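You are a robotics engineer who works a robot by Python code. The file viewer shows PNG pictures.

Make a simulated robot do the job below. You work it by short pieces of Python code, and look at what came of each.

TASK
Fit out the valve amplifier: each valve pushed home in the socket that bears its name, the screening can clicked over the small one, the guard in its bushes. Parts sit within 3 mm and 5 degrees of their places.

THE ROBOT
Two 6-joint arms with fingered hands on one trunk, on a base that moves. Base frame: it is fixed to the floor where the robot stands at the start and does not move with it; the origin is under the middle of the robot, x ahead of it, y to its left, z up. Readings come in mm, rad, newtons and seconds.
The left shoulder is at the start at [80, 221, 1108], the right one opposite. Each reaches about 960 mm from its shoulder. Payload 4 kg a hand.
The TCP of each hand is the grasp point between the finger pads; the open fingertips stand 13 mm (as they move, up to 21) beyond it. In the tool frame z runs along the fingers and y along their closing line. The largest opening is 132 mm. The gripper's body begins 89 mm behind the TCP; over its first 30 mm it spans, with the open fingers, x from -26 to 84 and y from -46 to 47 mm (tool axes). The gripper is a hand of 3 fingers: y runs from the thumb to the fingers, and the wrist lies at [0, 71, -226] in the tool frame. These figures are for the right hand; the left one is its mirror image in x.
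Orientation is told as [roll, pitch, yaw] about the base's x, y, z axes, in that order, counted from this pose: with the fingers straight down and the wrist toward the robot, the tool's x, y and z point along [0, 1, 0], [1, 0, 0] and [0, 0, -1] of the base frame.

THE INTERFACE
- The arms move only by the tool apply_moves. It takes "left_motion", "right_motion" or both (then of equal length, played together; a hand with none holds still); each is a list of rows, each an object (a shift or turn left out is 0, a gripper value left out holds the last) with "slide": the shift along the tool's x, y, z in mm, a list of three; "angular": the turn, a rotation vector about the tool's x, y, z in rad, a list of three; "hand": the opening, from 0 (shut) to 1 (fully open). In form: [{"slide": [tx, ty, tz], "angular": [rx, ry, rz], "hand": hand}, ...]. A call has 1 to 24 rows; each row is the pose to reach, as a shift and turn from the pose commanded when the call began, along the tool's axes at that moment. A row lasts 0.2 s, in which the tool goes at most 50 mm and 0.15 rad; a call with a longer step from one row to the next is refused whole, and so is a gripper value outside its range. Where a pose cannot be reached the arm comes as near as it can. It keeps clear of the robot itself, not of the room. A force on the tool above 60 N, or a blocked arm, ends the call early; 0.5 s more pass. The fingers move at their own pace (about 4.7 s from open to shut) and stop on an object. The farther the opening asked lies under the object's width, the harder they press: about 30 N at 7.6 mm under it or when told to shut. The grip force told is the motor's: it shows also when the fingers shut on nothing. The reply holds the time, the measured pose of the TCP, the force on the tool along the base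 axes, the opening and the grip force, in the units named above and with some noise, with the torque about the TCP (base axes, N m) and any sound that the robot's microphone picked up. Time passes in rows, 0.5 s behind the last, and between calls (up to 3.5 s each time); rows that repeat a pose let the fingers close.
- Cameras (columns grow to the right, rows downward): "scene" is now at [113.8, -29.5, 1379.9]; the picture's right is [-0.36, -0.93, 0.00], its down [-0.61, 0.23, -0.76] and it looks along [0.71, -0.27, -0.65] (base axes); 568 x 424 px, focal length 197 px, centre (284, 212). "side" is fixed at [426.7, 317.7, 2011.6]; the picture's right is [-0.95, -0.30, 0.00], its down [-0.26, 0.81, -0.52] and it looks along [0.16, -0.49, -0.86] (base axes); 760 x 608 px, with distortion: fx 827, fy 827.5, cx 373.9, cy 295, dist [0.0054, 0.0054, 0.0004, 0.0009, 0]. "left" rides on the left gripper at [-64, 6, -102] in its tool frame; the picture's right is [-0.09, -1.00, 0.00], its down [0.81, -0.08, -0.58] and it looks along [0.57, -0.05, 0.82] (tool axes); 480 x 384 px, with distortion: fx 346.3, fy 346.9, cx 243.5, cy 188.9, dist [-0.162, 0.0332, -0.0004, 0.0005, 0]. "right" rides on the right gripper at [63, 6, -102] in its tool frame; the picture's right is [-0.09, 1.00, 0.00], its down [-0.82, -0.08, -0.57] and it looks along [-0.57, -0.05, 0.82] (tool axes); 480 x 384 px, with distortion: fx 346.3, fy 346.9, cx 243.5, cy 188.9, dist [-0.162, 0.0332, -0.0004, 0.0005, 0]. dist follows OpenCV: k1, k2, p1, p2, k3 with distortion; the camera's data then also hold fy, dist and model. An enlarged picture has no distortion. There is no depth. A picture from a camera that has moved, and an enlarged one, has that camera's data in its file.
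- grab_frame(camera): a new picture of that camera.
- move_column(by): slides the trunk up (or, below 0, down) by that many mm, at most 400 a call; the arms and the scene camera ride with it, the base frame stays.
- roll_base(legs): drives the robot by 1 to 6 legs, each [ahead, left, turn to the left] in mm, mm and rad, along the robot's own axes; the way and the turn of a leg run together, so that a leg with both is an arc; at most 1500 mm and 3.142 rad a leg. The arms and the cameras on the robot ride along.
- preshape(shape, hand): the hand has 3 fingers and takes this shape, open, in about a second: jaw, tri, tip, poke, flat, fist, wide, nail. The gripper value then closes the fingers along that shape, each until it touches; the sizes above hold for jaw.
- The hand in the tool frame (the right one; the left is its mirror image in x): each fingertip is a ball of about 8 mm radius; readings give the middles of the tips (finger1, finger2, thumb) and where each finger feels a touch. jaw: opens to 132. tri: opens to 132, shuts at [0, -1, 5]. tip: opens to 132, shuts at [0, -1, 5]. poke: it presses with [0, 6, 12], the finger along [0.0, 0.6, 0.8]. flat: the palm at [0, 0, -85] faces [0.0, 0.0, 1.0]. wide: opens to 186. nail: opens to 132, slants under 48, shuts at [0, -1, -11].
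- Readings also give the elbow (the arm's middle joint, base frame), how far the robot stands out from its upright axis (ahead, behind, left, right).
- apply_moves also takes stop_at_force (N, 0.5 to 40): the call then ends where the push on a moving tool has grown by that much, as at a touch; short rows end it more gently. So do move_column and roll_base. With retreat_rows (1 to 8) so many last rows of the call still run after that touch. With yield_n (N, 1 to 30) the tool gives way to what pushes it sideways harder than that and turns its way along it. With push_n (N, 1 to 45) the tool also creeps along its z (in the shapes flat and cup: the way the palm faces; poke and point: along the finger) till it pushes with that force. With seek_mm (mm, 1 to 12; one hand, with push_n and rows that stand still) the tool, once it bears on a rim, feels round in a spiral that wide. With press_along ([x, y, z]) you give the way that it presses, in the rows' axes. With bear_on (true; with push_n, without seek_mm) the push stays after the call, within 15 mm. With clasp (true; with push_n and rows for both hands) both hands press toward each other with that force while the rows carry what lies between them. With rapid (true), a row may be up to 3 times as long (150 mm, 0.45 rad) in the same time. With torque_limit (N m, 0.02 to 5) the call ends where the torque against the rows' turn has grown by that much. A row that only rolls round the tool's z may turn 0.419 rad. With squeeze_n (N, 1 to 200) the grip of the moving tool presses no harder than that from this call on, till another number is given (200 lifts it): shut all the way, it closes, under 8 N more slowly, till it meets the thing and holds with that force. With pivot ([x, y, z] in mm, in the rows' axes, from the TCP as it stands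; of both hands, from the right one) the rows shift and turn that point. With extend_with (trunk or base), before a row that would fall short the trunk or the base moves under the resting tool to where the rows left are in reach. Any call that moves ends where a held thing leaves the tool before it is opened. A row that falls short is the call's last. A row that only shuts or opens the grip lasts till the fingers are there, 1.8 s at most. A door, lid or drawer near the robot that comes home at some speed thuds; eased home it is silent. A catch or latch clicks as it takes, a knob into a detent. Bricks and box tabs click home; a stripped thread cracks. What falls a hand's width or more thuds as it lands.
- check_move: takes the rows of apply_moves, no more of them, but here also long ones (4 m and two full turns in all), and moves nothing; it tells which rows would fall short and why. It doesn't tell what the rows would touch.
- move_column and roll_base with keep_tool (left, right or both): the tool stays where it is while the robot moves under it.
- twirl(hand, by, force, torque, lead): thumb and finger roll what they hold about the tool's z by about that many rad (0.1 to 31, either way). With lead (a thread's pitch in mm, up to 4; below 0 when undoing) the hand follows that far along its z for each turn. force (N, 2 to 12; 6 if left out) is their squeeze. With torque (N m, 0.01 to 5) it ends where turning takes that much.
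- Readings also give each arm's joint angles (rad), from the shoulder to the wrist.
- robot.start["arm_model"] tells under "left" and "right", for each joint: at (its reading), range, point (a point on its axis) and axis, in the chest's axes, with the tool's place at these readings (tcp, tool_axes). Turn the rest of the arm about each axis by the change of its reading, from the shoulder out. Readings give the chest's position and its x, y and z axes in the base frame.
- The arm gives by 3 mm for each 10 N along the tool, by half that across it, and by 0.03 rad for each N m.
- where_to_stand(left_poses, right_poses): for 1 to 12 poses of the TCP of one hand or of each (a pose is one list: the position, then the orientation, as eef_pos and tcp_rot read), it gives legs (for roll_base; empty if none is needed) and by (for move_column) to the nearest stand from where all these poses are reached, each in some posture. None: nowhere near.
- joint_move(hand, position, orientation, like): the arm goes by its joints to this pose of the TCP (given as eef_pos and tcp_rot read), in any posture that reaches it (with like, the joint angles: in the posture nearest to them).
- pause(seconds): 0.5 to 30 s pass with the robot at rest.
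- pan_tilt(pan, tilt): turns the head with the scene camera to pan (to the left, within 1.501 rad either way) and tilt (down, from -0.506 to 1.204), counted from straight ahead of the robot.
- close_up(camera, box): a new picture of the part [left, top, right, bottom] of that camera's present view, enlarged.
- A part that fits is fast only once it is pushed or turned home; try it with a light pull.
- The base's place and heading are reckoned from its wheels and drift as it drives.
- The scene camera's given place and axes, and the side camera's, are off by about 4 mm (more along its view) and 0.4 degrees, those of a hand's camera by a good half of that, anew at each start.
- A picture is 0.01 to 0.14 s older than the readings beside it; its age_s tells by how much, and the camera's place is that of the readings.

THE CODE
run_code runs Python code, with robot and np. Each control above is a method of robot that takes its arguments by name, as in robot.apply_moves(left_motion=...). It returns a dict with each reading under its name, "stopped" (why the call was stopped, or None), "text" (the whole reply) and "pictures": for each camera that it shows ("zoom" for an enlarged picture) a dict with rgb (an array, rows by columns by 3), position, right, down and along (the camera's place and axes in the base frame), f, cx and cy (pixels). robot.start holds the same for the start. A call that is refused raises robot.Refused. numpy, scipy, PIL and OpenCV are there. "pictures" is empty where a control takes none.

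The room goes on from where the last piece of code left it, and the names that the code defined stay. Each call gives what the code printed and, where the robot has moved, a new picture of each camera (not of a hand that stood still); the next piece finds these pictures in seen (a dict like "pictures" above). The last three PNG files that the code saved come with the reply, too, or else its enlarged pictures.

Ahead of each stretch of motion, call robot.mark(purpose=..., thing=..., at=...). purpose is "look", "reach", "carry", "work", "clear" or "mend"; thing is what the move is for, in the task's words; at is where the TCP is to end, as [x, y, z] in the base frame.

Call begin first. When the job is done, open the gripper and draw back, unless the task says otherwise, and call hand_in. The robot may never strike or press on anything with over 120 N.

Request:
begin()

```text
The code runs in /workdir/runs/start0.
time: 0.0
left_eef_pos: [531.0, 686.6, 716.7]
left_tcp_rot: [0.373, -0.341, -0.065]
left_contact_force: [0.5, -0.2, 0.8]
left_moment: [0.0, 0.02, -0.01]
left_finger_gap: 132.0
left_grip_force: 0.0
left_shape: jaw
left_fingertips: [[-11.7, 73.8, 5.2], [11.4, 74.1, 4.9], [1.0, -75.3, 4.0]]
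left_joint angles: [0.716, 0.649, 0.0, 1.354, -0.531, -2.012, -0.82]
left_elbow: [271.5, 388.7, 833.5]
right_eef_pos: [249.8, -230.7, 1172.3]
right_tcp_rot: [0.0, 0.003, 0.0]
right_contact_force: [0.1, 0.7, 0.1]
right_moment: [-0.03, 0.02, 0.01]
right_finger_gap: 132.0
right_grip_force: 0.0
right_shape: jaw
right_fingertips: [[12.3, 73.3, 4.5], [-12.3, 73.2, 5.0], [0.5, -74.5, 4.2]]
right_joint angles: [0.047, 1.405, 0.0, 2.265, 0.031, 1.916, -0.024]
right_elbow: [455.4, -241.3, 1083.8]
trunk travel left (down, up): [-361.0, 479.0]
robot x, y, heading: [-0.2, 3.2, 0.002]
stands out: [616.0, 290.0, 706.0, 295.0]
chest position: [3.8, 0.6, 1108.8]
chest axes: [[1.0, 0.0, -0.0029], [0.0, 1.0, -0.001], [0.0029, 0.001, 1.0]]
head pan, tilt: [-0.368, 0.707]
at 0 s; pictures: scene, right, left, side
```

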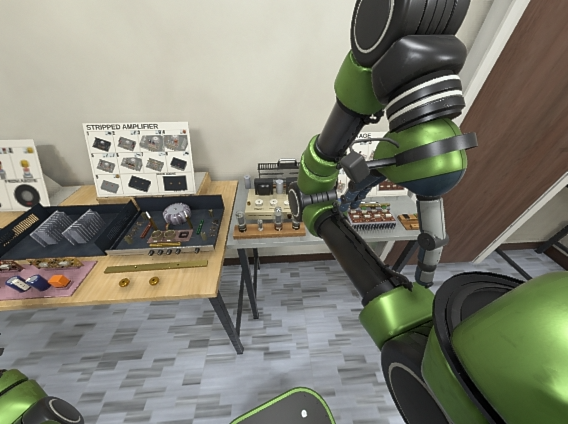

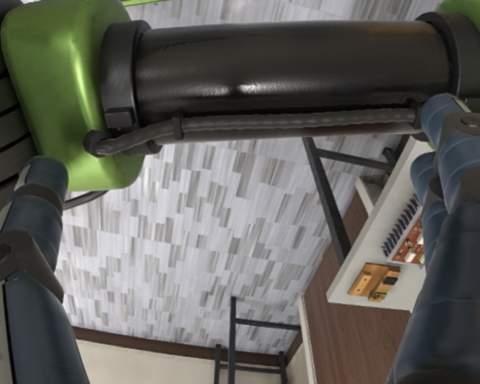

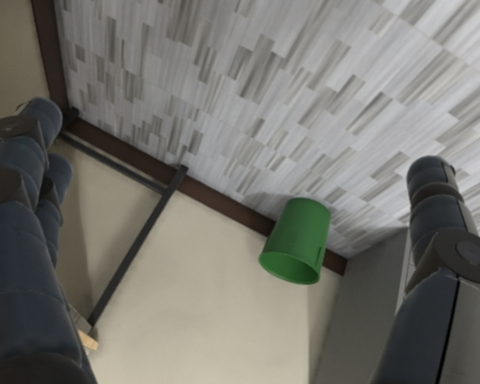

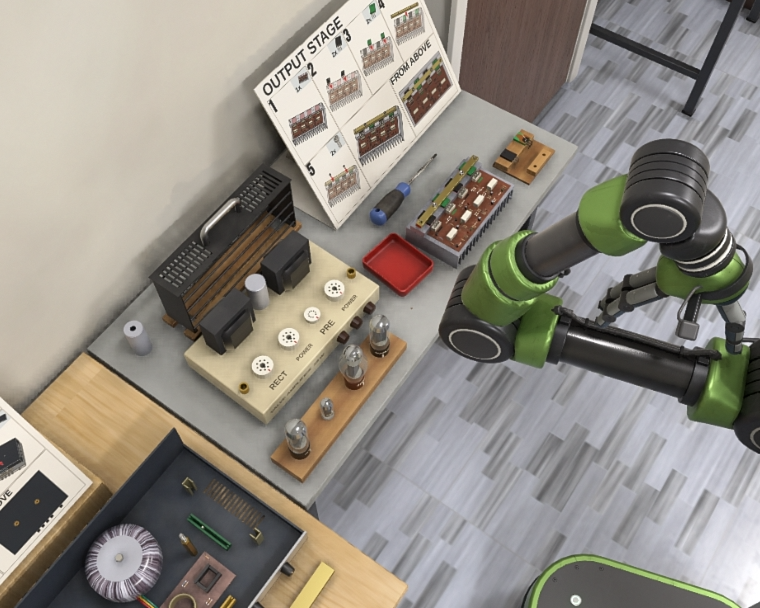

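```python
import os, cv2, json
from PIL import Image
print(os.getcwd())
print(robot.start.keys())
print(robot.start['arm_model'])
for k,v in robot.start['pictures'].items():
    print(k,{a:b for a,b in v.items() if a!='rgb'})
z1=robot.close_up(camera='side',box=[100,150,440,490])
z2=robot.close_up(camera='side',box=[255,290,425,490])
z3=robot.close_up(camera='scene',box=[220,150,330,250])
print({a:b for a,b in z1['pictures']['zoom'].items() if a!='rgb'}, z1['pictures']['zoom']['rgb'].shape)
print(z1['text'])
```

```text
/workdir/runs/start0
dict_keys(['stopped', 'text', 'time', 'left_eef_pos', 'left_tcp_rot', 'left_contact_force', 'left_moment', 'left_finger_gap', 'left_grip_force', 'left_shape', 'left_fingertips', 'left_joint angles', 'left_elbow', 'right_eef_pos', 'right_tcp_rot', 'right_contact_force', 'right_moment', 'right_finger_gap', 'right_grip_force', 'right_shape', 'right_fingertips', 'right_joint angles', 'right_elbow', 'trunk travel left (down, up)', 'robot x, y, heading', 'stands out', 'chest position', 'chest axes', 'head pan, tilt', 'pictures', 'arm_model'])
{'left': {'at': [0.71541, 0.64979, 0.0, 1.35385, -0.52971, -2.01254, -0.81978], 'range': [[-1.8675, 1.8675], [-1.15192, 2.16421], [0.0, 0.0], [0.03491, 2.56563], [-2.86234, 2.86234], [-2.00713, 2.00713], [-3.00197, 3.00197]], 'point': [[76.5, 219.6, 104.2], [76.8, 219.7, 0.6], [128.4, 264.4, -88.8], [271.6, 388.6, -274.3], [358.6, 464.2, -262.5], [517.7, 602.6, -164.4], [493.7, 624.0, -226.6]], 'axis': [[-0.0029, -0.001, 1.0], [0.6559, -0.7548, 0.0011], [0.0, 0.0, 0.0], [0.6559, -0.7548, 0.0011], [-0.684, -0.595, -0.422], [0.7273, -0.5119, -0.4571], [0.343, -0.3058, 0.8882]], 'slides': [False, False, False, False, False, False, False], 'tcp': [528.0, 685.1, -385.7], 'tool_axes': [[-0.0618, 0.9361, 0.3462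], [0.9385, -0.0635, 0.3394], [0.3397, 0.3459, -0.8746]]}, 'right': {'at': [0.04712, 1.40482, 0.0, 2.26614, 0.03211, 1.91637, -0.02531], 'range': [[-1.8675, 1.8675], [-1.15192, 2.16421], [0.0, 0.0], [0.03491, 2.56563], [-2.86234, 2.86234], [-2.00713, 2.00713], [-3.00197, 3.00197]], 'point': [[76.5, -222.1, 103.7], [76.8, -221.9, 0.1], [187.7, -227.2, -18.1], [452.5, -239.7, -23.3], [429.7, -238.7, 90.3], [311.8, -233.4, 290.7], [267.1, -233.3, 236.8]], 'axis': [[0.0029, 0.001, -1.0], [-0.0472, -0.9989, -0.0011], [0.0, 0.0, 0.0], [-0.0472, -0.9989, -0.0011], [-0.5069, 0.0229, 0.8617], [-0.0195, -0.9997, 0.0151], [-0.6392, 0.0008, -0.7691]], 'slides': [False, False, False, False, False, False, False], 'tcp': [242.2, -233.1, 64.7], 'tool_axes': [[0.0001, 1.0, 0.001], [1.0, -0.0001, 0.0047], [0.0047, 0.001, -1.0]]}}
scene {'position': array([ 113.8,  -29.5, 1379.9]), 'right': array([-0.3607, -0.9327,  0.002 ]), 'down': array([-0.6082,  0.2336, -0.7586]), 'along': array([ 0.7071, -0.2748, -0.6515]), 'f': 197.2, 'cx': 284.0, 'cy': 212.0, 'age_s': 0.125}
right {'position': array([ 255.1, -167.8, 1274.4]), 'right': array([ 9.957e-01, -9.270e-02, -9.000e-04]), 'down': array([-0.0753, -0.814 ,  0.576 ]), 'along': array([-0.0542, -0.5735, -0.8174]), 'f': 346.3, 'cx': 243.5, 'cy': 188.9, 'fy': 346.9, 'dist': array([-0.162 ,  0.0332, -0.0004,  0.0005,  0.    ]), 'model': 'radial', 'age_s': 0.111}
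left {'position': array([507.5, 591.7, 787.7]), 'right': array([-0.9309, -0.0232, -0.3646]), 'down': array([-0.3117,  0.5709,  0.7595]), 'along': array([ 0.1904,  0.8207, -0.5386]), 'f': 346.3, 'cx': 243.5, 'cy': 188.9, 'fy': 346.9, 'dist': array([-0.162 ,  0.0332, -0.0004,  0.0005,  0.    ]), 'model': 'radial', 'age_s': 0.13}
side {'position': array([ 426.7,  317.7, 2011.6]), 'right': array([-0.9524, -0.3048,  0.    ]), 'down': array([-0.2608,  0.8147, -0.518 ]), 'along': array([ 0.1579, -0.4934, -0.8554]), 'f': 827.0, 'cx': 373.9, 'cy': 295.0, 'fy': 827.5, 'dist': array([0.0054, 0.0054, 0.0004, 0.0009, 0.    ]), 'model': 'radial', 'age_s': 0.12}
{'position': array([ 426.7,  317.7, 2011.6]), 'right': array([-0.9524, -0.3048,  0.    ]), 'down': array([-0.2608,  0.8147, -0.518 ]), 'along': array([ 0.1579, -0.4934, -0.8554]), 'f': 1476.9, 'cx': 565.6, 'cy': 258.7, 'age_s': 0.12} (607, 760, 3)
1.79 times; it has an f, cx and cy of its own
at 0 s; pictures: 002_zoom.png, 003_zoom.png, 004_zoom.png
```

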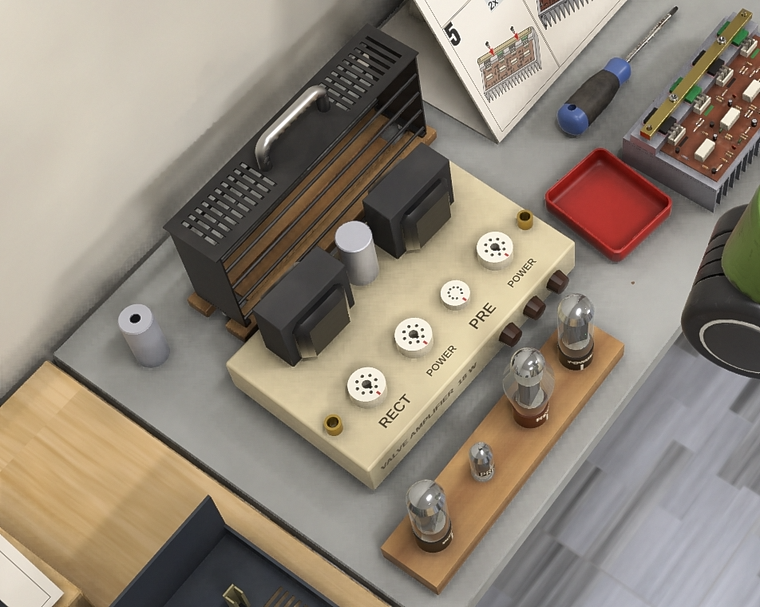

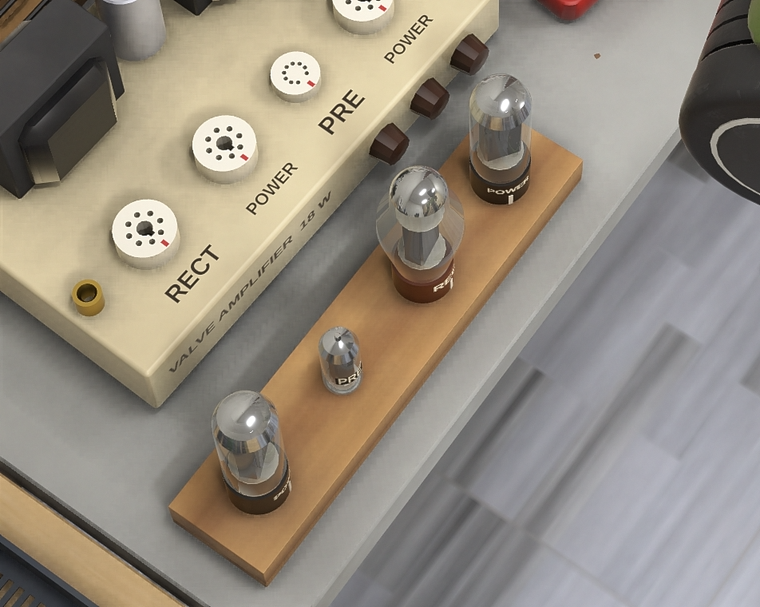

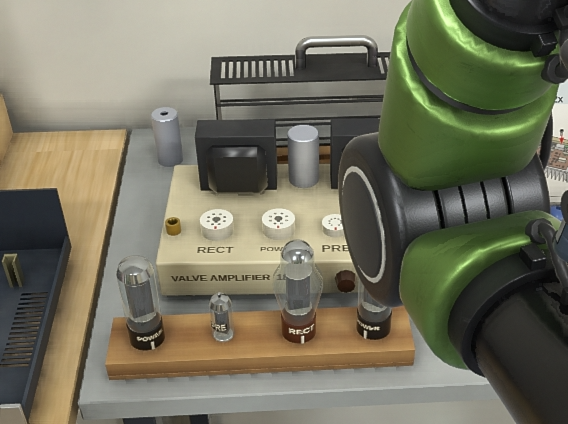

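```python
P={}
def zoom(cam,box,name=None):
    r=robot.close_up(camera=cam,box=[int(b) for b in box]); p=r['pictures']['zoom']
    if name: P[name]=p
    return p
def ray(p,u,v):
    if 'dist' in p and p['dist'] is not None:
        K=np.array([[p['f'],0,p['cx']],[0,p.get('fy',p['f']),p['cy']],[0,0,1]])
        x,y=cv2.undistortPoints(np.array([[[u,v]]],float),K,np.array(p['dist'],float))[0,0]
    else:
        x=(u-p['cx'])/p['f']; y=(v-p['cy'])/p.get('fy',p['f'])
    d=x*np.array(p['right'])+y*np.array(p['down'])+np.array(p['along'])
    return np.array(p['position'],float), d/np.linalg.norm(d)
def proj(p,X):
    X=np.atleast_2d(np.array(X,float))-p['position']
    z=X@p['along']; x=X@p['right']/z; y=X@p['down']/z
    if 'dist' in p and p['dist'] is not None:
        k1,k2,p1,p2,k3=p['dist']; r2=x*x+y*y; s=1+k1*r2+k2*r2*r2+k3*r2**3
        x,y=x*s+2*p1*x*y+p2*(r2+2*x*x), y*s+p1*(r2+2*y*y)+2*p2*x*y
    return np.stack([p['cx']+p['f']*x,p['cy']+p.get('fy',p['f'])*y],1)
def tri(*obs):
    A=np.zeros((3,3));b=np.zeros(3);R=[ray(*o) for o in obs]
    for o,d in R:
        M=np.eye(3)-np.outer(d,d);A+=M;b+=M@o
    X=np.linalg.solve(A,b)
    return X,[float(np.linalg.norm(np.cross(X-o,d))) for o,d in R]
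def onz(p,u,v,z):
    o,d=ray(p,u,v); return o+d*(z-o[2])/d[2]
np.set_printoptions(precision=2,suppress=True)
zoom('side',[225,310,345,406],'s_sockL')
zoom('side',[275,255,395,351],'s_sockR')
zoom('scene',[232,178,326,248],'c0_front')
```

```text
at 0 s; pictures: 005_zoom.png, 006_zoom.png, 007_zoom.png
```

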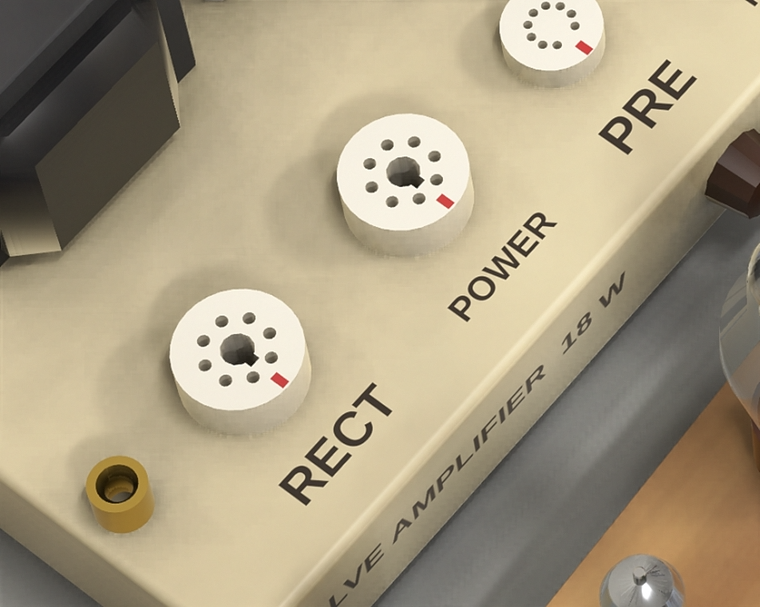

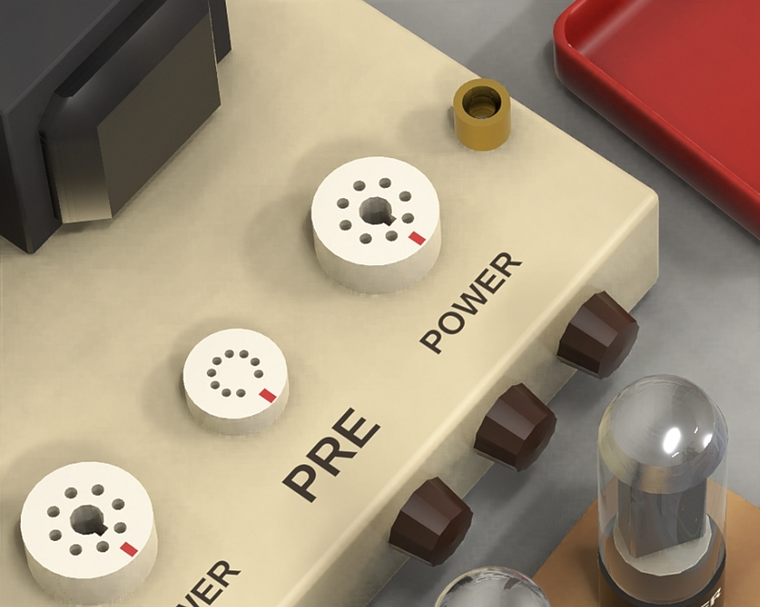

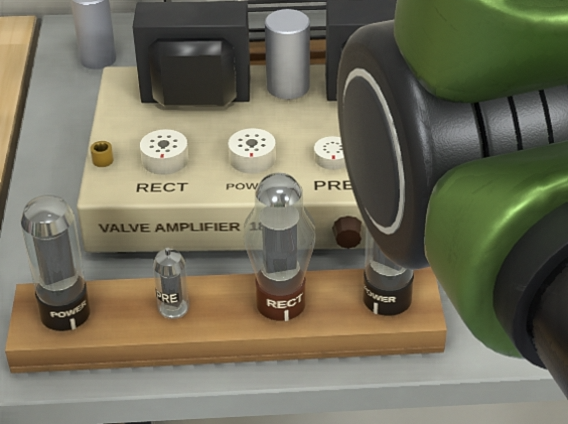

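```python
zoom('side',[110,255,235,355],'s_guardL')
zoom('side',[190,155,315,255],'s_guardR')
zoom('scene',[232,150,326,220],'c0_back')
```

```text
at 0 s; pictures: 008_zoom.png, 009_zoom.png, 010_zoom.png
```

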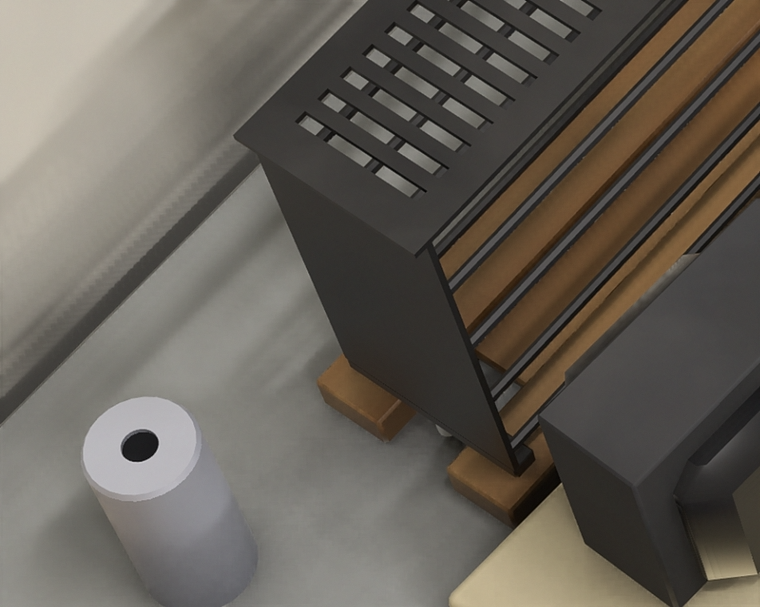

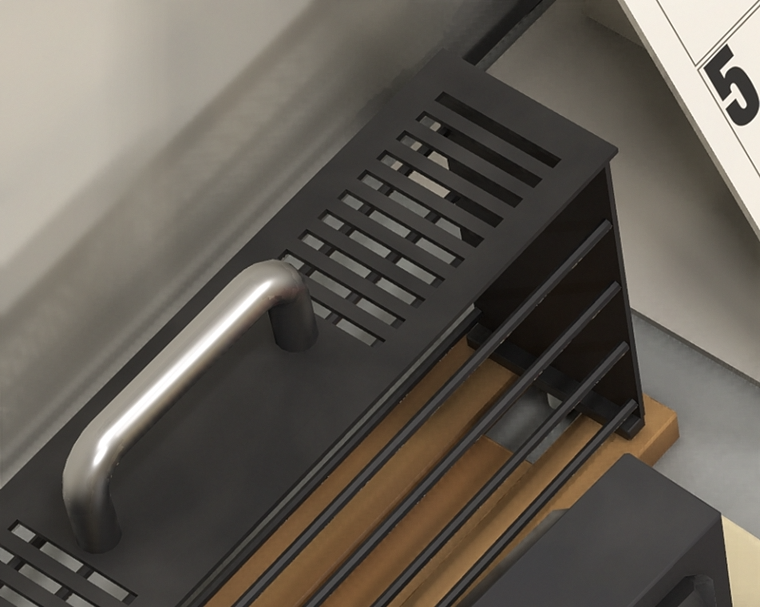

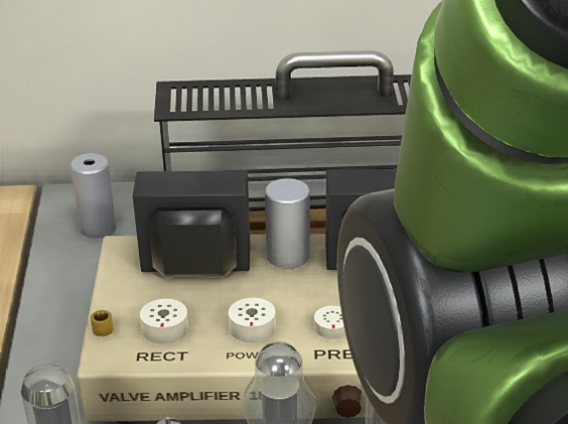

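```python
zoom('side',[250,385,375,485],'s_rackL')
zoom('side',[305,305,430,405],'s_rackR')
```

```text
at 0 s; pictures: 011_zoom.png, 012_zoom.png
```

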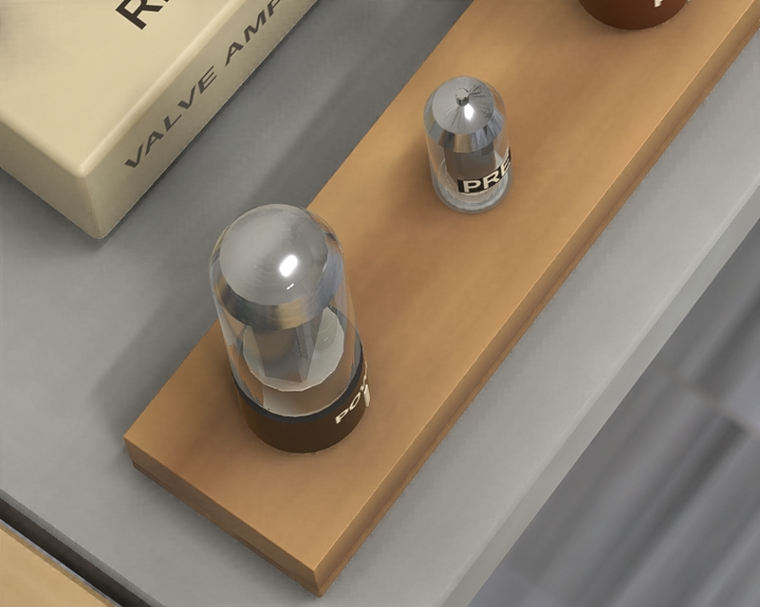

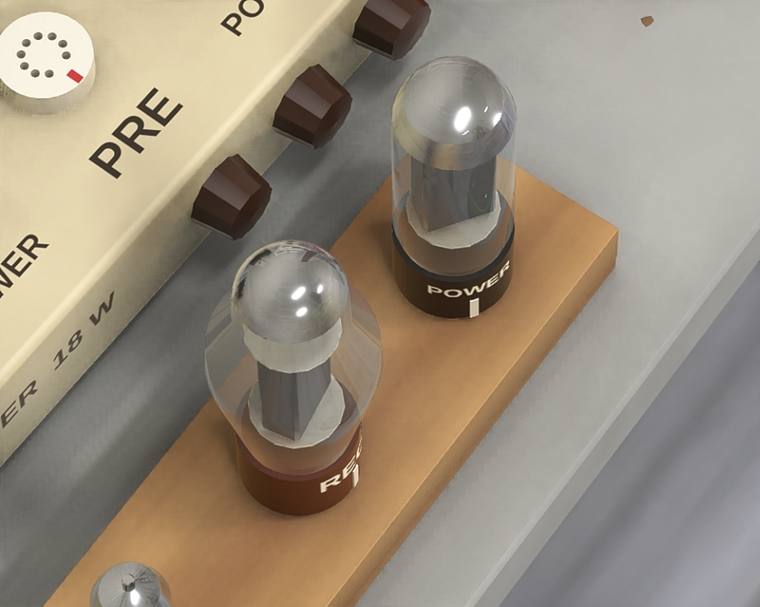

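```python
pts={
'RECT':[('s_sockL',237,349),('c0_front',163.5,145)],
'POW1':[('s_sockL',403,172),('c0_front',251.5,144)],
'PRE':[('s_sockR',235,373),('c0_front',332,148)],
'bushL':[('s_sockL',118,484),('c0_front',101,147)],
'can':[('s_guardL',140,445),('c0_back',90,161)],
'gFL':[('s_guardL',415,254),('c0_back',154,121)],
'gBL':[('s_guardL',234,136),('c0_back',157,82)],
'rackBL':[('s_rackL',124,437),('c0_front',17,285)],
'rackFL':[('s_rackL',317,570),('c0_front',6,351)],
'rackFR':[('s_rackR',618,230),('c0_front',446,330)],
'pretip':[('s_rackL',462,94),('c0_front',168,249)],
'chFL':[('s_rackL',82,170),('c0_front',80,207)],
}
X={}
for k,v in pts.items():
    X[k],e=tri(*[(P[a],u,w) for a,u,w in v]); print(k,X[k],np.round(e,1))
```

```text
RECT [ 761.36 -168.23  873.14] [0.8 0.8]
POW1 [ 740.2  -225.59  873.54] [0.6 0.6]
PRE [ 720.52 -277.93  869.75] [0.6 0.6]
bushL [ 775.51 -127.03  872.26] [1.2 1.2]
can [ 978.38 -166.2   875.03] [1.6 1.6]
gFL [ 904.8  -206.91  941.8 ] [0.7 0.7]
gBL [ 962.66 -224.88  942.74] [1.1 1.1]
rackBL [706.63 -49.2  828.91] [1.3 1.3]
rackFL [649.62 -31.91 829.85] [1.5 1.5]
rackFR [ 566.76 -294.04  831.74] [0.9 0.9]
pretip [ 647.43 -139.48  882.29] [1.4 1.4]
chFL [ 734.82 -101.31  857.99] [1.2 1.2]
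at 0 s; pictures: none, as the robot has not moved
```

```python
from scipy.spatial.transform import Rotation as Rot
from scipy.optimize import least_squares
R0=np.array([[0,1,0],[1,0,0],[0,0,-1.]]).T
def Rrpy(rpy): return Rot.from_euler('xyz',rpy).as_matrix()@R0
def rpyR(R): return Rot.from_matrix(R@R0.T).as_euler('xyz')
AM=robot.start['arm_model']
def fk(side,q,allpts=False):
    m=AM[side]; R=np.eye(3); t=np.zeros(3); pts=[]
    for i in range(7):
        a=np.array(m['axis'][i]); p=np.array(m['point'][i])
        pts.append(R@p+t)
        if np.linalg.norm(a)<.5: continue
        Ri=Rot.from_rotvec(a/np.linalg.norm(a)*(q[i]-m['at'][i])).as_matrix()
        t=R@(p-Ri@p)+t; R=R@Ri
    T=R@np.array(m['tcp'])+t; RT=R@np.array(m['tool_axes']).T
    return (T,RT,pts) if allpts else (T,RT)
idx=[0,1,3,4,5,6]
def ik(side,p,R,q0):
    m=AM[side]; lo=np.array([m['range'][i][0] for i in idx]); hi=np.array([m['range'][i][1] for i in idx])
    def f(x):
        q=np.zeros(7); q[idx]=x; T,RT=fk(side,q)
        return np.r_[(T-p)/200,Rot.from_matrix(RT@R.T).as_rotvec()]
    s=least_squares(f,np.clip(np.array(q0)[idx],lo+1e-4,hi-1e-4),bounds=(lo,hi),max_nfev=60)
    q=np.zeros(7); q[idx]=s.x
    return q,np.linalg.norm(s.fun),min((s.x-lo).min(),(hi-s.x).min())
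print(Rrpy(robot.start['left_tcp_rot']).T)
zs=873.3
S={'RECT':onz(P['s_sockL'],237,349,zs),'POW1':onz(P['s_sockL'],403,172,zs),'PRE':onz(P['s_sockR'],235,373,870),'POW2':onz(P['s_sockR'],375.5,211,zs),
 'bL':onz(P['s_sockL'],118,484,872),'bR':onz(P['s_sockR'],482,102,872)}
M={'RECT':onz(P['s_sockL'],279.5,380,zs),'POW1':onz(P['s_sockL'],445,202,zs),'PRE':onz(P['s_sockR'],267.5,396,870),'POW2':onz(P['s_sockR'],417,238.5,zs)}
for k in S: print(k,S[k], np.degrees(np.arctan2(*(S[k]-M[k])[[1,0]])) if k in M else '')
d=S['bL']-S['bR']; print(np.linalg.norm(d),np.degrees(np.arctan2(d[1],d[0]))-90)
g=[onz(P['s_guardL'],415,254,942),onz(P['s_guardL'],234,136,942),onz(P['s_guardR'],618,149,942),onz(P['s_guardR'],441,48,942)]
print(np.array(g)); d=g[0]-g[2]; print(np.linalg.norm(d),np.degrees(np.arctan2(d[1],d[0]))-90)
sc=robot.start['pictures']['scene']; sd=robot.start['pictures']['side']
print('legs',onz(sc,241,352,0),onz(sc,256,318,0),onz(sc,258,268,0))
print('table edge',onz(sd,310,505,808),onz(sd,577,147,808))
print('base front',onz(sd,580,556,300),onz(sc,300,388,300), tri((sd,576,600),(sc,304,413)))
```

```text
[[-0.06  0.94  0.34]
 [ 0.94 -0.06  0.33]
 [ 0.33  0.34 -0.88]]
RECT [ 761.1 -167.3  873.3] -19.763732853328424
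POW1 [ 740.13 -224.99  873.3 ] -20.08150840198975
PRE [ 720.36 -277.09  870.  ] -20.598014899519182
POW2 [ 701.63 -331.22  873.3 ] -19.623041831985674
bL [ 775.22 -125.85  872.  ] 
bR [ 686.57 -371.72  872.  ] 
261.36991798406683 -19.828332122241747
[[ 904.54 -206.09  942.  ]
 [ 962.73 -223.99  942.  ]
 [ 821.33 -470.07  942.  ]
 [ 880.44 -488.52  942.  ]]
276.78017865897533 -17.495959440491063
legs [524.08  79.94   0.  ] [675.62 -51.38  -0.  ] [1039.81 -165.54    0.  ]
table edge [628.4   -3.34 808.  ] [ 380.78 -808.54  808.  ]
base front [ 156.11 -207.84  300.  ] [ 223.56 -144.93  300.  ] (array([ 149.68, -126.41,  292.13]), [4.317502812071724, 4.3175028120716785])
at 0 s; pictures: none, as the robot has not moved
```

```python
hd=np.radians(-19.8); W=np.array([np.cos(hd),np.sin(hd),0]); L=np.array([-np.sin(hd),np.cos(hd),0]); O=(S['bL']+S['bR'])/2; O[2]=0
def amp(p): p=np.array(p)-O; return np.array([p@W,p@L,p[2]])
print('table back corner',amp(onz(sd,87,350,808)),amp(onz(sd,460,89,808)))
print('wall/floor',amp(onz(sc,270,264,0)),amp(onz(sc,320,260,0)))
print('legs',amp(onz(sc,241,352,0)),amp(onz(sc,256,318,0)))
rng=np.random.default_rng(0)
def ikall(side,p,R,n=10):
    m=AM[side]; out=[]
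    for i in range(n):
        q0=[rng.uniform(*r) for r in m['range']]
        q,e,mg=ik(side,p,R,q0)
        if e<2e-3 and not any(np.abs(q-o[0]).max()<.05 for o in out): out.append((q,mg))
    return out
import time;t=time.time()
for yaw in [0,90,135,180,-135,-90]:
  for x in [400,550,750]:
    for z in [-200,-400]:
        o=ikall('right',np.array([x,-150,z]),Rrpy([0,0,np.radians(yaw)]),8)
        print(yaw,x,z,[(list(np.round(q[idx],2)),round(mg,2)) for q,mg in o].__repr__().replace('np.float64',''))
print(time.time()-t)
```

```text
table back corner [274.21 221.27 808.  ] [ 123.28 -635.18  808.  ]
wall/floor [298.25  87.33   0.  ] [ 328.38 -329.93    0.  ]
legs [-305.94  239.24    0.  ] [-118.87  167.01   -0.  ]
0 400 -200 []
0 400 -400 []
0 550 -200 []
0 550 -400 []
0 750 -200 []
0 750 -400 []
90 400 -200 []
90 400 -400 []
90 550 -200 []
90 550 -400 []
90 750 -200 []
90 750 -400 [([(-0.21), (1.05), (0.56), (-0.69), (-1.74), (-1.44)], (0.27)), ([(-0.21), (1.05), (0.56), (2.45), (1.74), (1.7)], (0.27))]
135 400 -200 []
135 400 -400 [([(-0.42), (-0.05), (2.35), (2.45), (1.92), (0.83)], (0.08)), ([(-0.42), (-0.05), (2.35), (-0.69), (-1.92), (-2.31)], (0.08))]
135 550 -200 []
135 550 -400 [([(-0.28), (0.29), (1.92), (2.53), (1.78), (0.8)], (0.23))]
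135 750 -200 [([(-0.19), (1.04), (1.2), (2.57), (1.76), (0.73)], (0.24)), ([(-0.19), (1.04), (1.2), (-0.57), (-1.76), (-2.42)], (0.24))]
135 750 -400 [([(-0.19), (0.8), (1.05), (2.57), (1.44), (0.93)], (0.29)), ([(-0.19), (0.8), (1.05), (-0.57), (-1.44), (-2.21)], (0.57))]
180 400 -200 []
180 400 -400 [([(-0.28), (-0.15), (2.45), (-0.18), (-1.63), (-2.94)], (0.06))]
180 550 -200 []
180 550 -400 []
180 750 -200 []
180 750 -400 []
-135 400 -200 []
-135 400 -400 [([(-0.08), (-0.12), (2.42), (0.44), (-1.73), (2.63)], (0.14)), ([(-0.08), (-0.12), (2.42), (-2.71), (1.73), (-0.51)], (0.14))]
-135 550 -200 []
-135 550 -400 [([(-0.05), (0.25), (1.98), (-2.7), (1.66), (-0.56)], (0.17)), ([(-0.05), (0.25), (1.98), (0.45), (-1.66), (2.58)], (0.34))]
-135 750 -200 [([(-0.04), (1.01), (1.26), (0.46), (-1.71), (2.59)], (0.3)), ([(-0.04), (1.01), (1.26), (-2.68), (1.71), (-0.55)], (0.18))]
-135 750 -400 [([(-0.04), (0.76), (1.12), (0.46), (-1.36), (2.42)], (0.59)), ([(-0.04), (0.76), (1.12), (-2.68), (1.36), (-0.73)], (0.18))]
-90 400 -200 []
-90 400 -400 []
-90 550 -200 []
-90 550 -400 []
-90 750 -200 [([(-0.0), (1.16), (0.94), (0.77), (-1.97), (1.93)], (0.04)), ([(-0.0), (1.16), (0.94), (-2.37), (1.97), (-1.21)], (0.04))]
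-90 750 -400 [([(-0.0), (0.96), (0.75), (-2.44), (1.67), (-1.48)], (0.33)), ([(-0.0), (0.96), (0.75), (0.7), (-1.67), (1.66)], (0.33))]
6.794390678405762
at 0 s; pictures: none, as the robot has not moved
```

```python
def circ(c,r,n=72,axis=None):
    a=np.linspace(0,2*np.pi,n+1); 
    if axis is None: e1,e2=np.array([1,0,0.]),np.array([0,1,0.])
    else:
        axis=np.array(axis,float)/np.linalg.norm(axis); e1=np.cross([0,1,0],axis); e1/=np.linalg.norm(e1); e2=np.cross(axis,e1)
    return np.array(c)+r*(np.outer(np.cos(a),e1)+np.outer(np.sin(a),e2))
def overlay(p,curves,fn,sc=1,crop=None,col=(0,255,0)):
    im=np.ascontiguousarray(p['rgb']).copy()
    if sc!=1: im=cv2.resize(im,None,fx=sc,fy=sc,interpolation=cv2.INTER_CUBIC)
    for c in curves:
        uv=(proj(p,c)+.5)*sc-.5
        if len(uv)==1: cv2.drawMarker(im,tuple(int(round(x)) for x in uv[0]),(255,0,255),cv2.MARKER_CROSS,9,1)
        else: cv2.polylines(im,[np.round(uv*16).astype(np.int32)],False,col,1,cv2.LINE_AA,4)
    if crop is not None: im=im[int(crop[1]*sc):int(crop[3]*sc),int(crop[0]*sc):int(crop[2]*sc)]
    Image.fromarray(im).save(fn)
def fitcirc(p,uvs,z,r=None):
    Q=np.array([onz(p,u,v,z)[:2] for u,v in uvs]); o,d=ray(p,*uvs[len(uvs)//2]); c0=Q.mean(0)+5*d[:2]/np.linalg.norm(d[:2])
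    s=least_squares(lambda x:np.linalg.norm(Q-x[:2],axis=1)-(r or x[2]),np.r_[c0,r or 15]); return np.r_[s.x[:2],z],s.x[2]
zr=830.5
V={}
V['PA']=fitcirc(P['s_rackL'],[(245,418),(262,439),(303,452),(345,437),(363,412)],zr)
V['PRE']=fitcirc(P['s_rackL'],[(434,190),(448,208),(472,214),(498,205),(511,186)],zr)
V['RECT']=fitcirc(P['s_rackR'],[(239,474),(258,502),(298,515),(338,502),(359,470)],zr)
V['PB']=fitcirc(P['s_rackR'],[(395,276),(415,306),(453,319),(492,306),(512,276)],zr)
KM={'PA':onz(P['s_rackL'],367.5,405,zr),'RECT':onz(P['s_rackR'],355,486,zr),'PB':onz(P['s_rackR'],474,317,zr)}
for k,(c,r) in V.items():
    print(k,c,r,amp(c), np.degrees(np.arctan2(*(c-KM[k])[[1,0]]))+19.8 if k in KM else '')
def valve_curves(c,prof): return [circ(c+np.array([0,0,h]),r) for h,r in prof]
cur=[]
for k in ['PA','PB']: cur+=valve_curves(V[k][0],[(0,16.3),(20,16.3),(65,15.5)])+[V[k][0]+[0,0,80]]
cur+=valve_curves(V['RECT'][0],[(0,16.3),(20,16.3),(50,22),(80,14.5)])+[V['RECT'][0]+[0,0,95]]
cur+=valve_curves(V['PRE'][0],[(0,10.5),(35,10.5)])+[V['PRE'][0]+[0,0,50]]
overlay(P['s_rackL'],cur,'a.png');overlay(P['s_rackR'],cur,'b.png');overlay(P['c0_front'],cur,'c.png',2)
print('wood table corner',tri((sd,407,585),(sc,217,292)))
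```

```text
PA [667.79 -72.03 830.5 ] 15.814674121053507 [-119.25  144.93  830.5 ] 24.523799459649183
PRE [ 647.2  -138.36  830.5 ] 10.220851745160083 [-116.15   75.54  830.5 ] 
RECT [ 626.46 -204.44  830.5 ] 15.97085043764652 [-113.28    6.35  830.5 ] 9.681104373767504
PB [ 605.27 -270.28  830.5 ] 15.756091673884466 [-110.91  -62.78  830.5 ] -33.076830985235404
wood table corner (array([462.41,  56.55, 801.27]), [4.38620539023086, 4.386205390230799])
at 0 s; pictures: a.png, b.png, c.png
```

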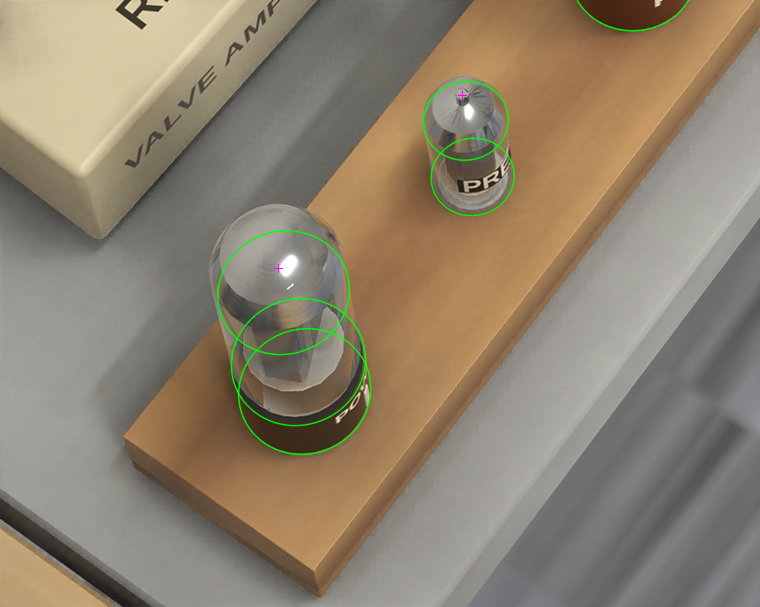

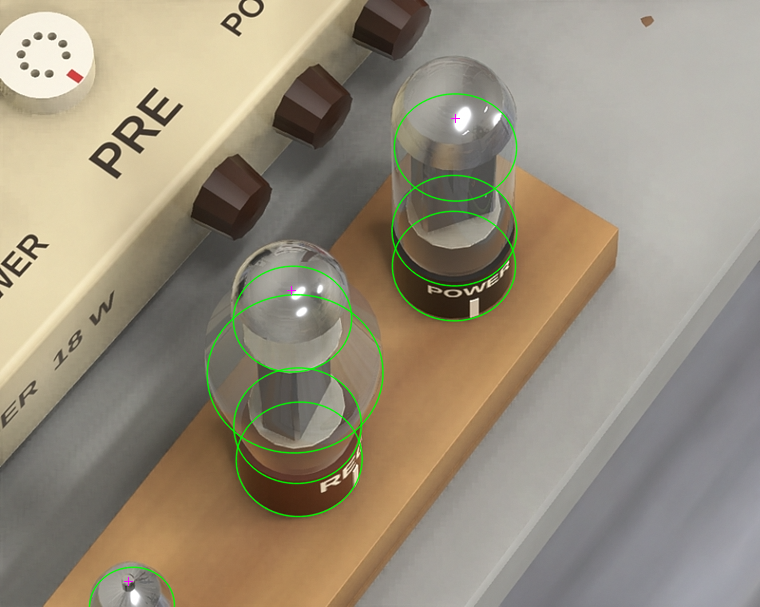

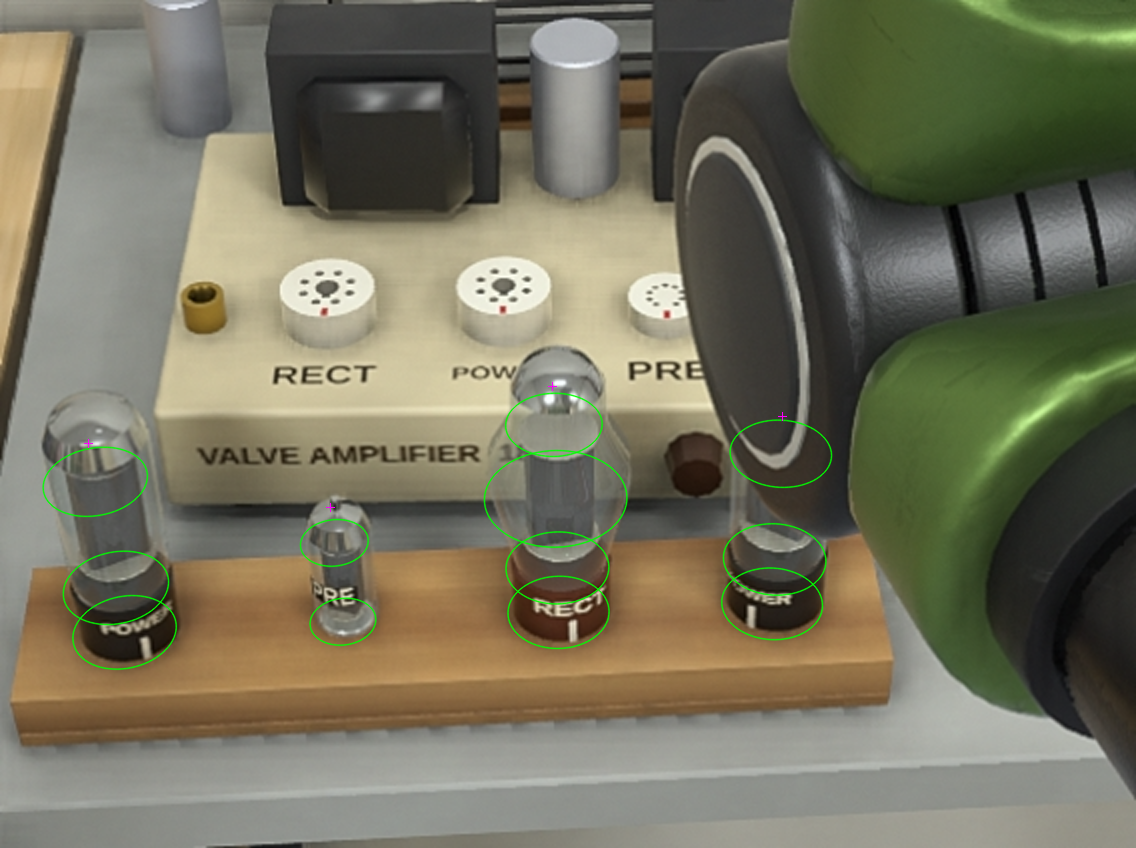

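```python
m=AM['right']; pt=np.array(m['point']); ax=np.array(m['axis']); at=np.array(m['at']); RT0=np.array(m['tool_axes']).T
wc_t=RT0.T@(pt[5]-np.array(m['tcp'])); l1=np.linalg.norm(pt[3]-pt[1]); l2=np.linalg.norm(pt[5]-pt[3]); print(wc_t,l1,l2)
a7=RT0.T@ax[6]; print(a7)
lo=np.array(m['range'])[idx,0]; hi=np.array(m['range'])[idx,1]
# table of margins over (dist of wrist centre, height, relative yaw)
import itertools
from scipy.interpolate import RegularGridInterpolator as RGI
Ds=np.arange(250,751,50); Zs=np.arange(-600,-149,75); Ys=np.array([95,110,125,140,150,160,170,178])
T=np.zeros((2,len(Ds),len(Zs),len(Ys)))
def ikfree(p,R,q0):
    def f(x):
        q=np.zeros(7); q[idx]=x; T_,RT=fk('right',q); return np.r_[(T_-p)/200,Rot.from_matrix(RT@R.T).as_rotvec()]
    s=least_squares(f,q0,method='lm',max_nfev=150); return s.x,np.linalg.norm(s.fun)
t=time.time()
for (i,d),(j,z) in itertools.product(enumerate(Ds),enumerate(Zs)):
    q=np.array([0,.3,1.8,-.7,-1.8,-1.8])
    for k,y in enumerate(Ys):
        R=Rrpy([0,0,np.radians(y)]); p=pt[1]+np.array([d,0,0])-R@wc_t; p[2]=z
        if np.hypot(d,z+226)>l1+l2: T[:,i,j,k]=-.5; continue
        q,e=ikfree(p,R,q)
        qb=q.copy(); qb[3]+=np.pi; qb[4]*=-1; qb[5]+=np.pi
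        for c,qq in enumerate([q,qb]): T[c,i,j,k]=min((qq-lo).min(),(hi-qq).min()) if e<1e-2 else -.5
print(time.time()-t)
for j,z in enumerate(Zs):
    print(z); print(np.c_[Ds,T[0,:,j,:]])
```

```text
[  -0.07   70.66 -225.67] 376.8486300890584 344.13976811754844
[-0.   -0.64  0.77]
3.128970146179199
-600
[[250.     0.43   0.56   0.56   0.56   0.47   0.27   0.07  -0.1 ]
 [300.     0.41   0.57   0.67   0.63   0.46   0.27   0.07  -0.1 ]
 [350.     0.4    0.57   0.72   0.63   0.45   0.26   0.06  -0.1 ]
 [400.     0.41   0.58   0.73   0.64   0.46   0.27   0.07  -0.1 ]
 [450.     0.44   0.6    0.75   0.65   0.47   0.28   0.07  -0.1 ]
 [500.     0.48   0.64   0.8    0.68   0.5    0.3    0.08  -0.1 ]
 [550.     0.55   0.71   0.87   0.73   0.54   0.33   0.1   -0.09]
 [600.     0.57   0.57   0.57   0.57   0.57   0.41   0.14  -0.08]
 [650.    -0.5   -0.5   -0.5   -0.5   -0.5   -0.5   -0.5   -0.5 ]
 [700.    -0.5   -0.5   -0.5   -0.5   -0.5   -0.5   -0.5   -0.5 ]
 [750.    -0.5   -0.5   -0.5   -0.5   -0.5   -0.5   -0.5   -0.5 ]]
-525
[[250.     0.26   0.35   0.35   0.35   0.35   0.21   0.04  -0.11]
 [300.     0.24   0.4    0.47   0.47   0.37   0.21   0.03  -0.11]
 [350.     0.24   0.39   0.53   0.53   0.37   0.21   0.03  -0.11]
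 [400.     0.25   0.4    0.55   0.54   0.38   0.21   0.04  -0.11]
 [450.     0.27   0.43   0.57   0.55   0.39   0.22   0.04  -0.1 ]
 [500.     0.31   0.47   0.62   0.57   0.41   0.23   0.05  -0.1 ]
 [550.     0.37   0.53   0.68   0.61   0.44   0.25   0.06  -0.1 ]
 [600.     0.46   0.62   0.78   0.67   0.49   0.29   0.08  -0.1 ]
 [650.     0.42   0.42   0.42   0.42   0.42   0.38   0.13  -0.09]
 [700.    -0.5   -0.5   -0.5   -0.5   -0.5   -0.5   -0.5   -0.5 ]
 [750.    -0.5   -0.5   -0.5   -0.5   -0.5   -0.5   -0.5   -0.5 ]]
-450
[[250.     0.07   0.18   0.18   0.18   0.18   0.16   0.01  -0.11]
 [300.     0.06   0.21   0.3    0.3    0.29   0.15   0.01  -0.11]
 [350.     0.07   0.21   0.34   0.43   0.3    0.15   0.01  -0.11]
 [400.     0.09   0.23   0.36   0.44   0.31   0.16   0.01  -0.11]
 [450.     0.12   0.27   0.4    0.46   0.32   0.17   0.02  -0.11]
 [500.     0.16   0.31   0.45   0.49   0.34   0.18   0.02  -0.11]
 [550.     0.22   0.37   0.51   0.52   0.36   0.2    0.03  -0.11]
 [600.     0.3    0.46   0.6    0.57   0.4    0.23   0.05  -0.1 ]
 [650.     0.42   0.58   0.73   0.64   0.46   0.27   0.07  -0.1 ]
 [700.    -0.5   -0.5   -0.5   -0.5   -0.5   -0.5   -0.5   -0.5 ]
 [750.    -0.5   -0.5   -0.5   -0.5   -0.5   -0.5   -0.5   -0.5 ]]
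-375
[[250.    -0.12   0.01   0.04   0.04   0.04   0.04  -0.02  -0.12]
 [300.    -0.11   0.01   0.12   0.18   0.18   0.1   -0.02  -0.12]
 [350.    -0.1    0.03   0.14   0.23   0.22   0.1   -0.02  -0.12]
 [400.    -0.07   0.06   0.18   0.27   0.24   0.11  -0.01  -0.12]
 [450.    -0.03   0.11   0.23   0.32   0.25   0.13  -0.01  -0.11]
 [500.     0.02   0.16   0.29   0.39   0.28   0.14   0.    -0.11]
 [550.     0.08   0.23   0.36   0.44   0.3    0.16   0.01  -0.11]
 [600.     0.16   0.31   0.45   0.49   0.34   0.18   0.02  -0.11]
 [650.     0.27   0.43   0.57   0.55   0.39   0.22   0.04  -0.1 ]
 [700.     0.42   0.42   0.42   0.42   0.42   0.29   0.08  -0.1 ]
 [750.    -0.5   -0.5   -0.5   -0.5   -0.5   -0.5   -0.5   -0.5 ]]
-300
[[250.    -0.3   -0.21  -0.14  -0.08  -0.05  -0.05  -0.06  -0.12]
 [300.    -0.28  -0.18  -0.1   -0.03  -0.     0.02  -0.05  -0.12]
 [350.    -0.24  -0.14  -0.05   0.02   0.05   0.05  -0.05  -0.12]
 [400.    -0.2   -0.09   0.     0.08   0.12   0.06  -0.04  -0.12]
 [450.    -0.16  -0.04   0.07   0.15   0.19   0.08  -0.03  -0.12]
 [500.    -0.1    0.03   0.14   0.23   0.22   0.1   -0.02  -0.12]
 [550.    -0.04   0.1    0.22   0.31   0.25   0.12  -0.01  -0.11]
 [600.     0.04   0.19   0.31   0.42   0.29   0.15   0.    -0.11]
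 [650.     0.15   0.3    0.43   0.48   0.33   0.18   0.02  -0.11]
 [700.     0.31   0.47   0.61   0.58   0.41   0.23   0.05  -0.1 ]
 [750.    -0.5   -0.5   -0.5   -0.5   -0.5   -0.5   -0.5   -0.5 ]]
-225
[[250.    -0.42  -0.39  -0.36  -0.34  -0.33  -0.33  -0.32  -0.32]
 [300.    -0.39  -0.34  -0.3   -0.26  -0.24  -0.23  -0.22  -0.22]
 [350.    -0.36  -0.29  -0.23  -0.18  -0.16  -0.14  -0.13  -0.13]
 [400.    -0.31  -0.23  -0.15  -0.1   -0.07  -0.05  -0.06  -0.13]
 [450.    -0.26  -0.16  -0.08  -0.01   0.02   0.04  -0.05  -0.12]
 [500.    -0.2   -0.09   0.     0.08   0.12   0.06  -0.04  -0.12]
 [550.    -0.13  -0.01   0.09   0.18   0.2    0.09  -0.02  -0.12]
 [600.    -0.05   0.08   0.2    0.29   0.24   0.12  -0.01  -0.11]
 [650.     0.05   0.2    0.32   0.43   0.29   0.15   0.01  -0.11]
 [700.     0.21   0.37   0.51   0.52   0.36   0.2    0.03  -0.11]
 [750.    -0.5   -0.5   -0.5   -0.5   -0.5   -0.5   -0.5   -0.5 ]]
-150
[[250.    -0.43  -0.47  -0.51  -0.55  -0.56  -0.58  -0.59  -0.59]
 [300.    -0.44  -0.44  -0.44  -0.44  -0.45  -0.45  -0.45  -0.45]
 [350.    -0.42  -0.39  -0.36  -0.34  -0.33  -0.33  -0.32  -0.32]
 [400.    -0.38  -0.33  -0.28  -0.25  -0.23  -0.21  -0.2   -0.2 ]
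 [450.    -0.34  -0.26  -0.2   -0.15  -0.12  -0.1   -0.09  -0.13]
 [500.    -0.28  -0.19  -0.11  -0.04  -0.01   0.01  -0.05  -0.12]
 [550.    -0.21  -0.1   -0.01   0.07   0.11   0.06  -0.04  -0.12]
 [600.    -0.13  -0.     0.1    0.19   0.21   0.09  -0.02  -0.12]
 [650.    -0.02   0.12   0.24   0.34   0.26   0.13  -0.01  -0.11]
 [700.     0.15   0.3    0.44   0.48   0.34   0.18   0.02  -0.11]
 [750.    -0.5   -0.5   -0.5   -0.5   -0.5   -0.5   -0.5   -0.5 ]]
at 0 s; pictures: none, as the robot has not moved
```

```python
G=[RGI((Ds,Zs,Ys),T[c],bounds_error=False,fill_value=-.5) for c in (0,1)]
def marg(sh,w,l,z,psi,c=0):
    a=np.radians(psi); wc=np.array([w+70.7*np.cos(a)-sh[0],l+70.7*np.sin(a)-sh[1]])
    return float(G[c]([np.linalg.norm(wc),z-sh[2],psi-np.degrees(np.arctan2(wc[1],wc[0]))])[0])
SA={k:amp(v) for k,v in S.items()}; print(SA)
VA={k:amp(v[0]) for k,v in V.items()}; KY={'PA':24.5,'PRE':-20,'RECT':10,'PB':-33}
def job(sh,v,s,h):
    best=(-1,0)
    for psi in range(130,196,10):
        mm=min(marg(sh,*VA[v][:2],830+h,psi+KY[v]),marg(sh,*VA[v][:2],920+h,psi+KY[v]),marg(sh,*SA[s][:2],920+h,psi),marg(sh,*SA[s][:2],873+h,psi))
        best=max(best,(round(mm,2),psi))
    return best
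res=[]
for ws in range(-600,-419,30):
  for ls in range(-340,-179,40):
    for cz in [1330,1380,1430,1480]:
        sh=(ws,ls,cz)
        v=[job(sh,'PA','POW2',68),job(sh,'PB','POW1',68),job(sh,'RECT','RECT',85),job(sh,'PRE','PRE',32)]
        g_=round(min(marg(sh,185,-38,975,182),marg(sh,185,-38,1150,182),marg(sh,0,0,1150,180),marg(sh,0,0,1020,180)),2)
        c_=round(max(marg(sh,205,162,862,p) for p in (170,190)),2)
        res.append((min(x[0] for x in v),g_,c_,sh,v))
for key in (lambda r:r[0],lambda r:min(r[:2]),lambda r:min(r[:3]),lambda r:min(r[0],r[2])):
    for r in sorted(res,key=key,reverse=True)[:4]: print(r)
    print()
print('transformer',amp(tri((P['s_guardL'],637,486),(P['c0_back'],134,198))[0]),amp(tri((P['s_guardL'],540,416),(P['c0_back'],136,171))[0]))
print('handle',amp(tri((P['s_guardR'],195,358),(P['c0_back'],335,60))[0]))
```

```text
{'RECT': array([  0.82,  86.9 , 873.3 ]), 'POW1': array([  0.63,  25.51, 873.3 ]), 'PRE': array([ -0.32, -30.2 , 870.  ]), 'POW2': array([  0.39, -87.47, 873.3 ]), 'bL': array([  0.06, 130.68, 872.  ]), 'bR': array([  -0.06, -130.68,  872.  ])}
(0.36, -0.5, -0.5, (-600, -260, 1430), [(0.54, 150), (0.36, 180), (0.44, 160), (0.44, 170)])
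(0.33, -0.5, -0.5, (-570, -340, 1430), [(0.54, 160), (0.33, 190), (0.34, 180), (0.45, 180)])
(0.33, -0.5, -0.5, (-540, -340, 1430), [(0.5, 170), (0.33, 190), (0.43, 170), (0.45, 180)])
(0.32, -0.5, -0.5, (-600, -180, 1430), [(0.49, 150), (0.32, 170), (0.4, 150), (0.35, 160)])

(0.27, 0.19, -0.5, (-480, -300, 1430), [(0.44, 170), (0.27, 190), (0.37, 170), (0.34, 180)])
(0.21, 0.19, -0.5, (-450, -340, 1430), [(0.44, 170), (0.21, 190), (0.4, 180), (0.33, 190)])
(0.23, 0.16, -0.5, (-450, -300, 1430), [(0.44, 170), (0.23, 190), (0.36, 180), (0.29, 180)])
(0.14, 0.15, -0.5, (-480, -340, 1380), [(0.38, 170), (0.14, 190), (0.31, 180), (0.26, 190)])

(0.12, -0.01, -0.02, (-450, -180, 1380), [(0.28, 160), (0.12, 180), (0.2, 170), (0.17, 180)])
(0.13, -0.04, 0.09, (-420, -220, 1380), [(0.26, 170), (0.13, 190), (0.19, 180), (0.15, 180)])
(0.11, -0.06, 0.37, (-420, -180, 1380), [(0.25, 160), (0.11, 190), (0.18, 170), (0.17, 180)])
(0.21, 0.02, -0.08, (-420, -180, 1430), [(0.37, 160), (0.21, 180), (0.26, 170), (0.23, 180)])

(0.11, -0.06, 0.37, (-420, -180, 1380), [(0.25, 160), (0.11, 190), (0.18, 170), (0.17, 180)])
(0.13, -0.04, 0.09, (-420, -220, 1380), [(0.26, 170), (0.13, 190), (0.19, 180), (0.15, 180)])
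(0.01, -0.17, 0.41, (-420, -180, 1330), [(0.13, 170), (0.01, 190), (0.04, 180), (0.05, 180)])
(-0.01, -0.14, 0.06, (-420, -220, 1330), [(0.17, 170), (-0.01, 190), (0.07, 180), (0.07, 190)])

transformer [ 68.96 107.62 925.03] [ 99.86 108.74 928.42]
handle [181.36 -39.49 975.15]
at 0 s; pictures: none, as the robot has not moved
```

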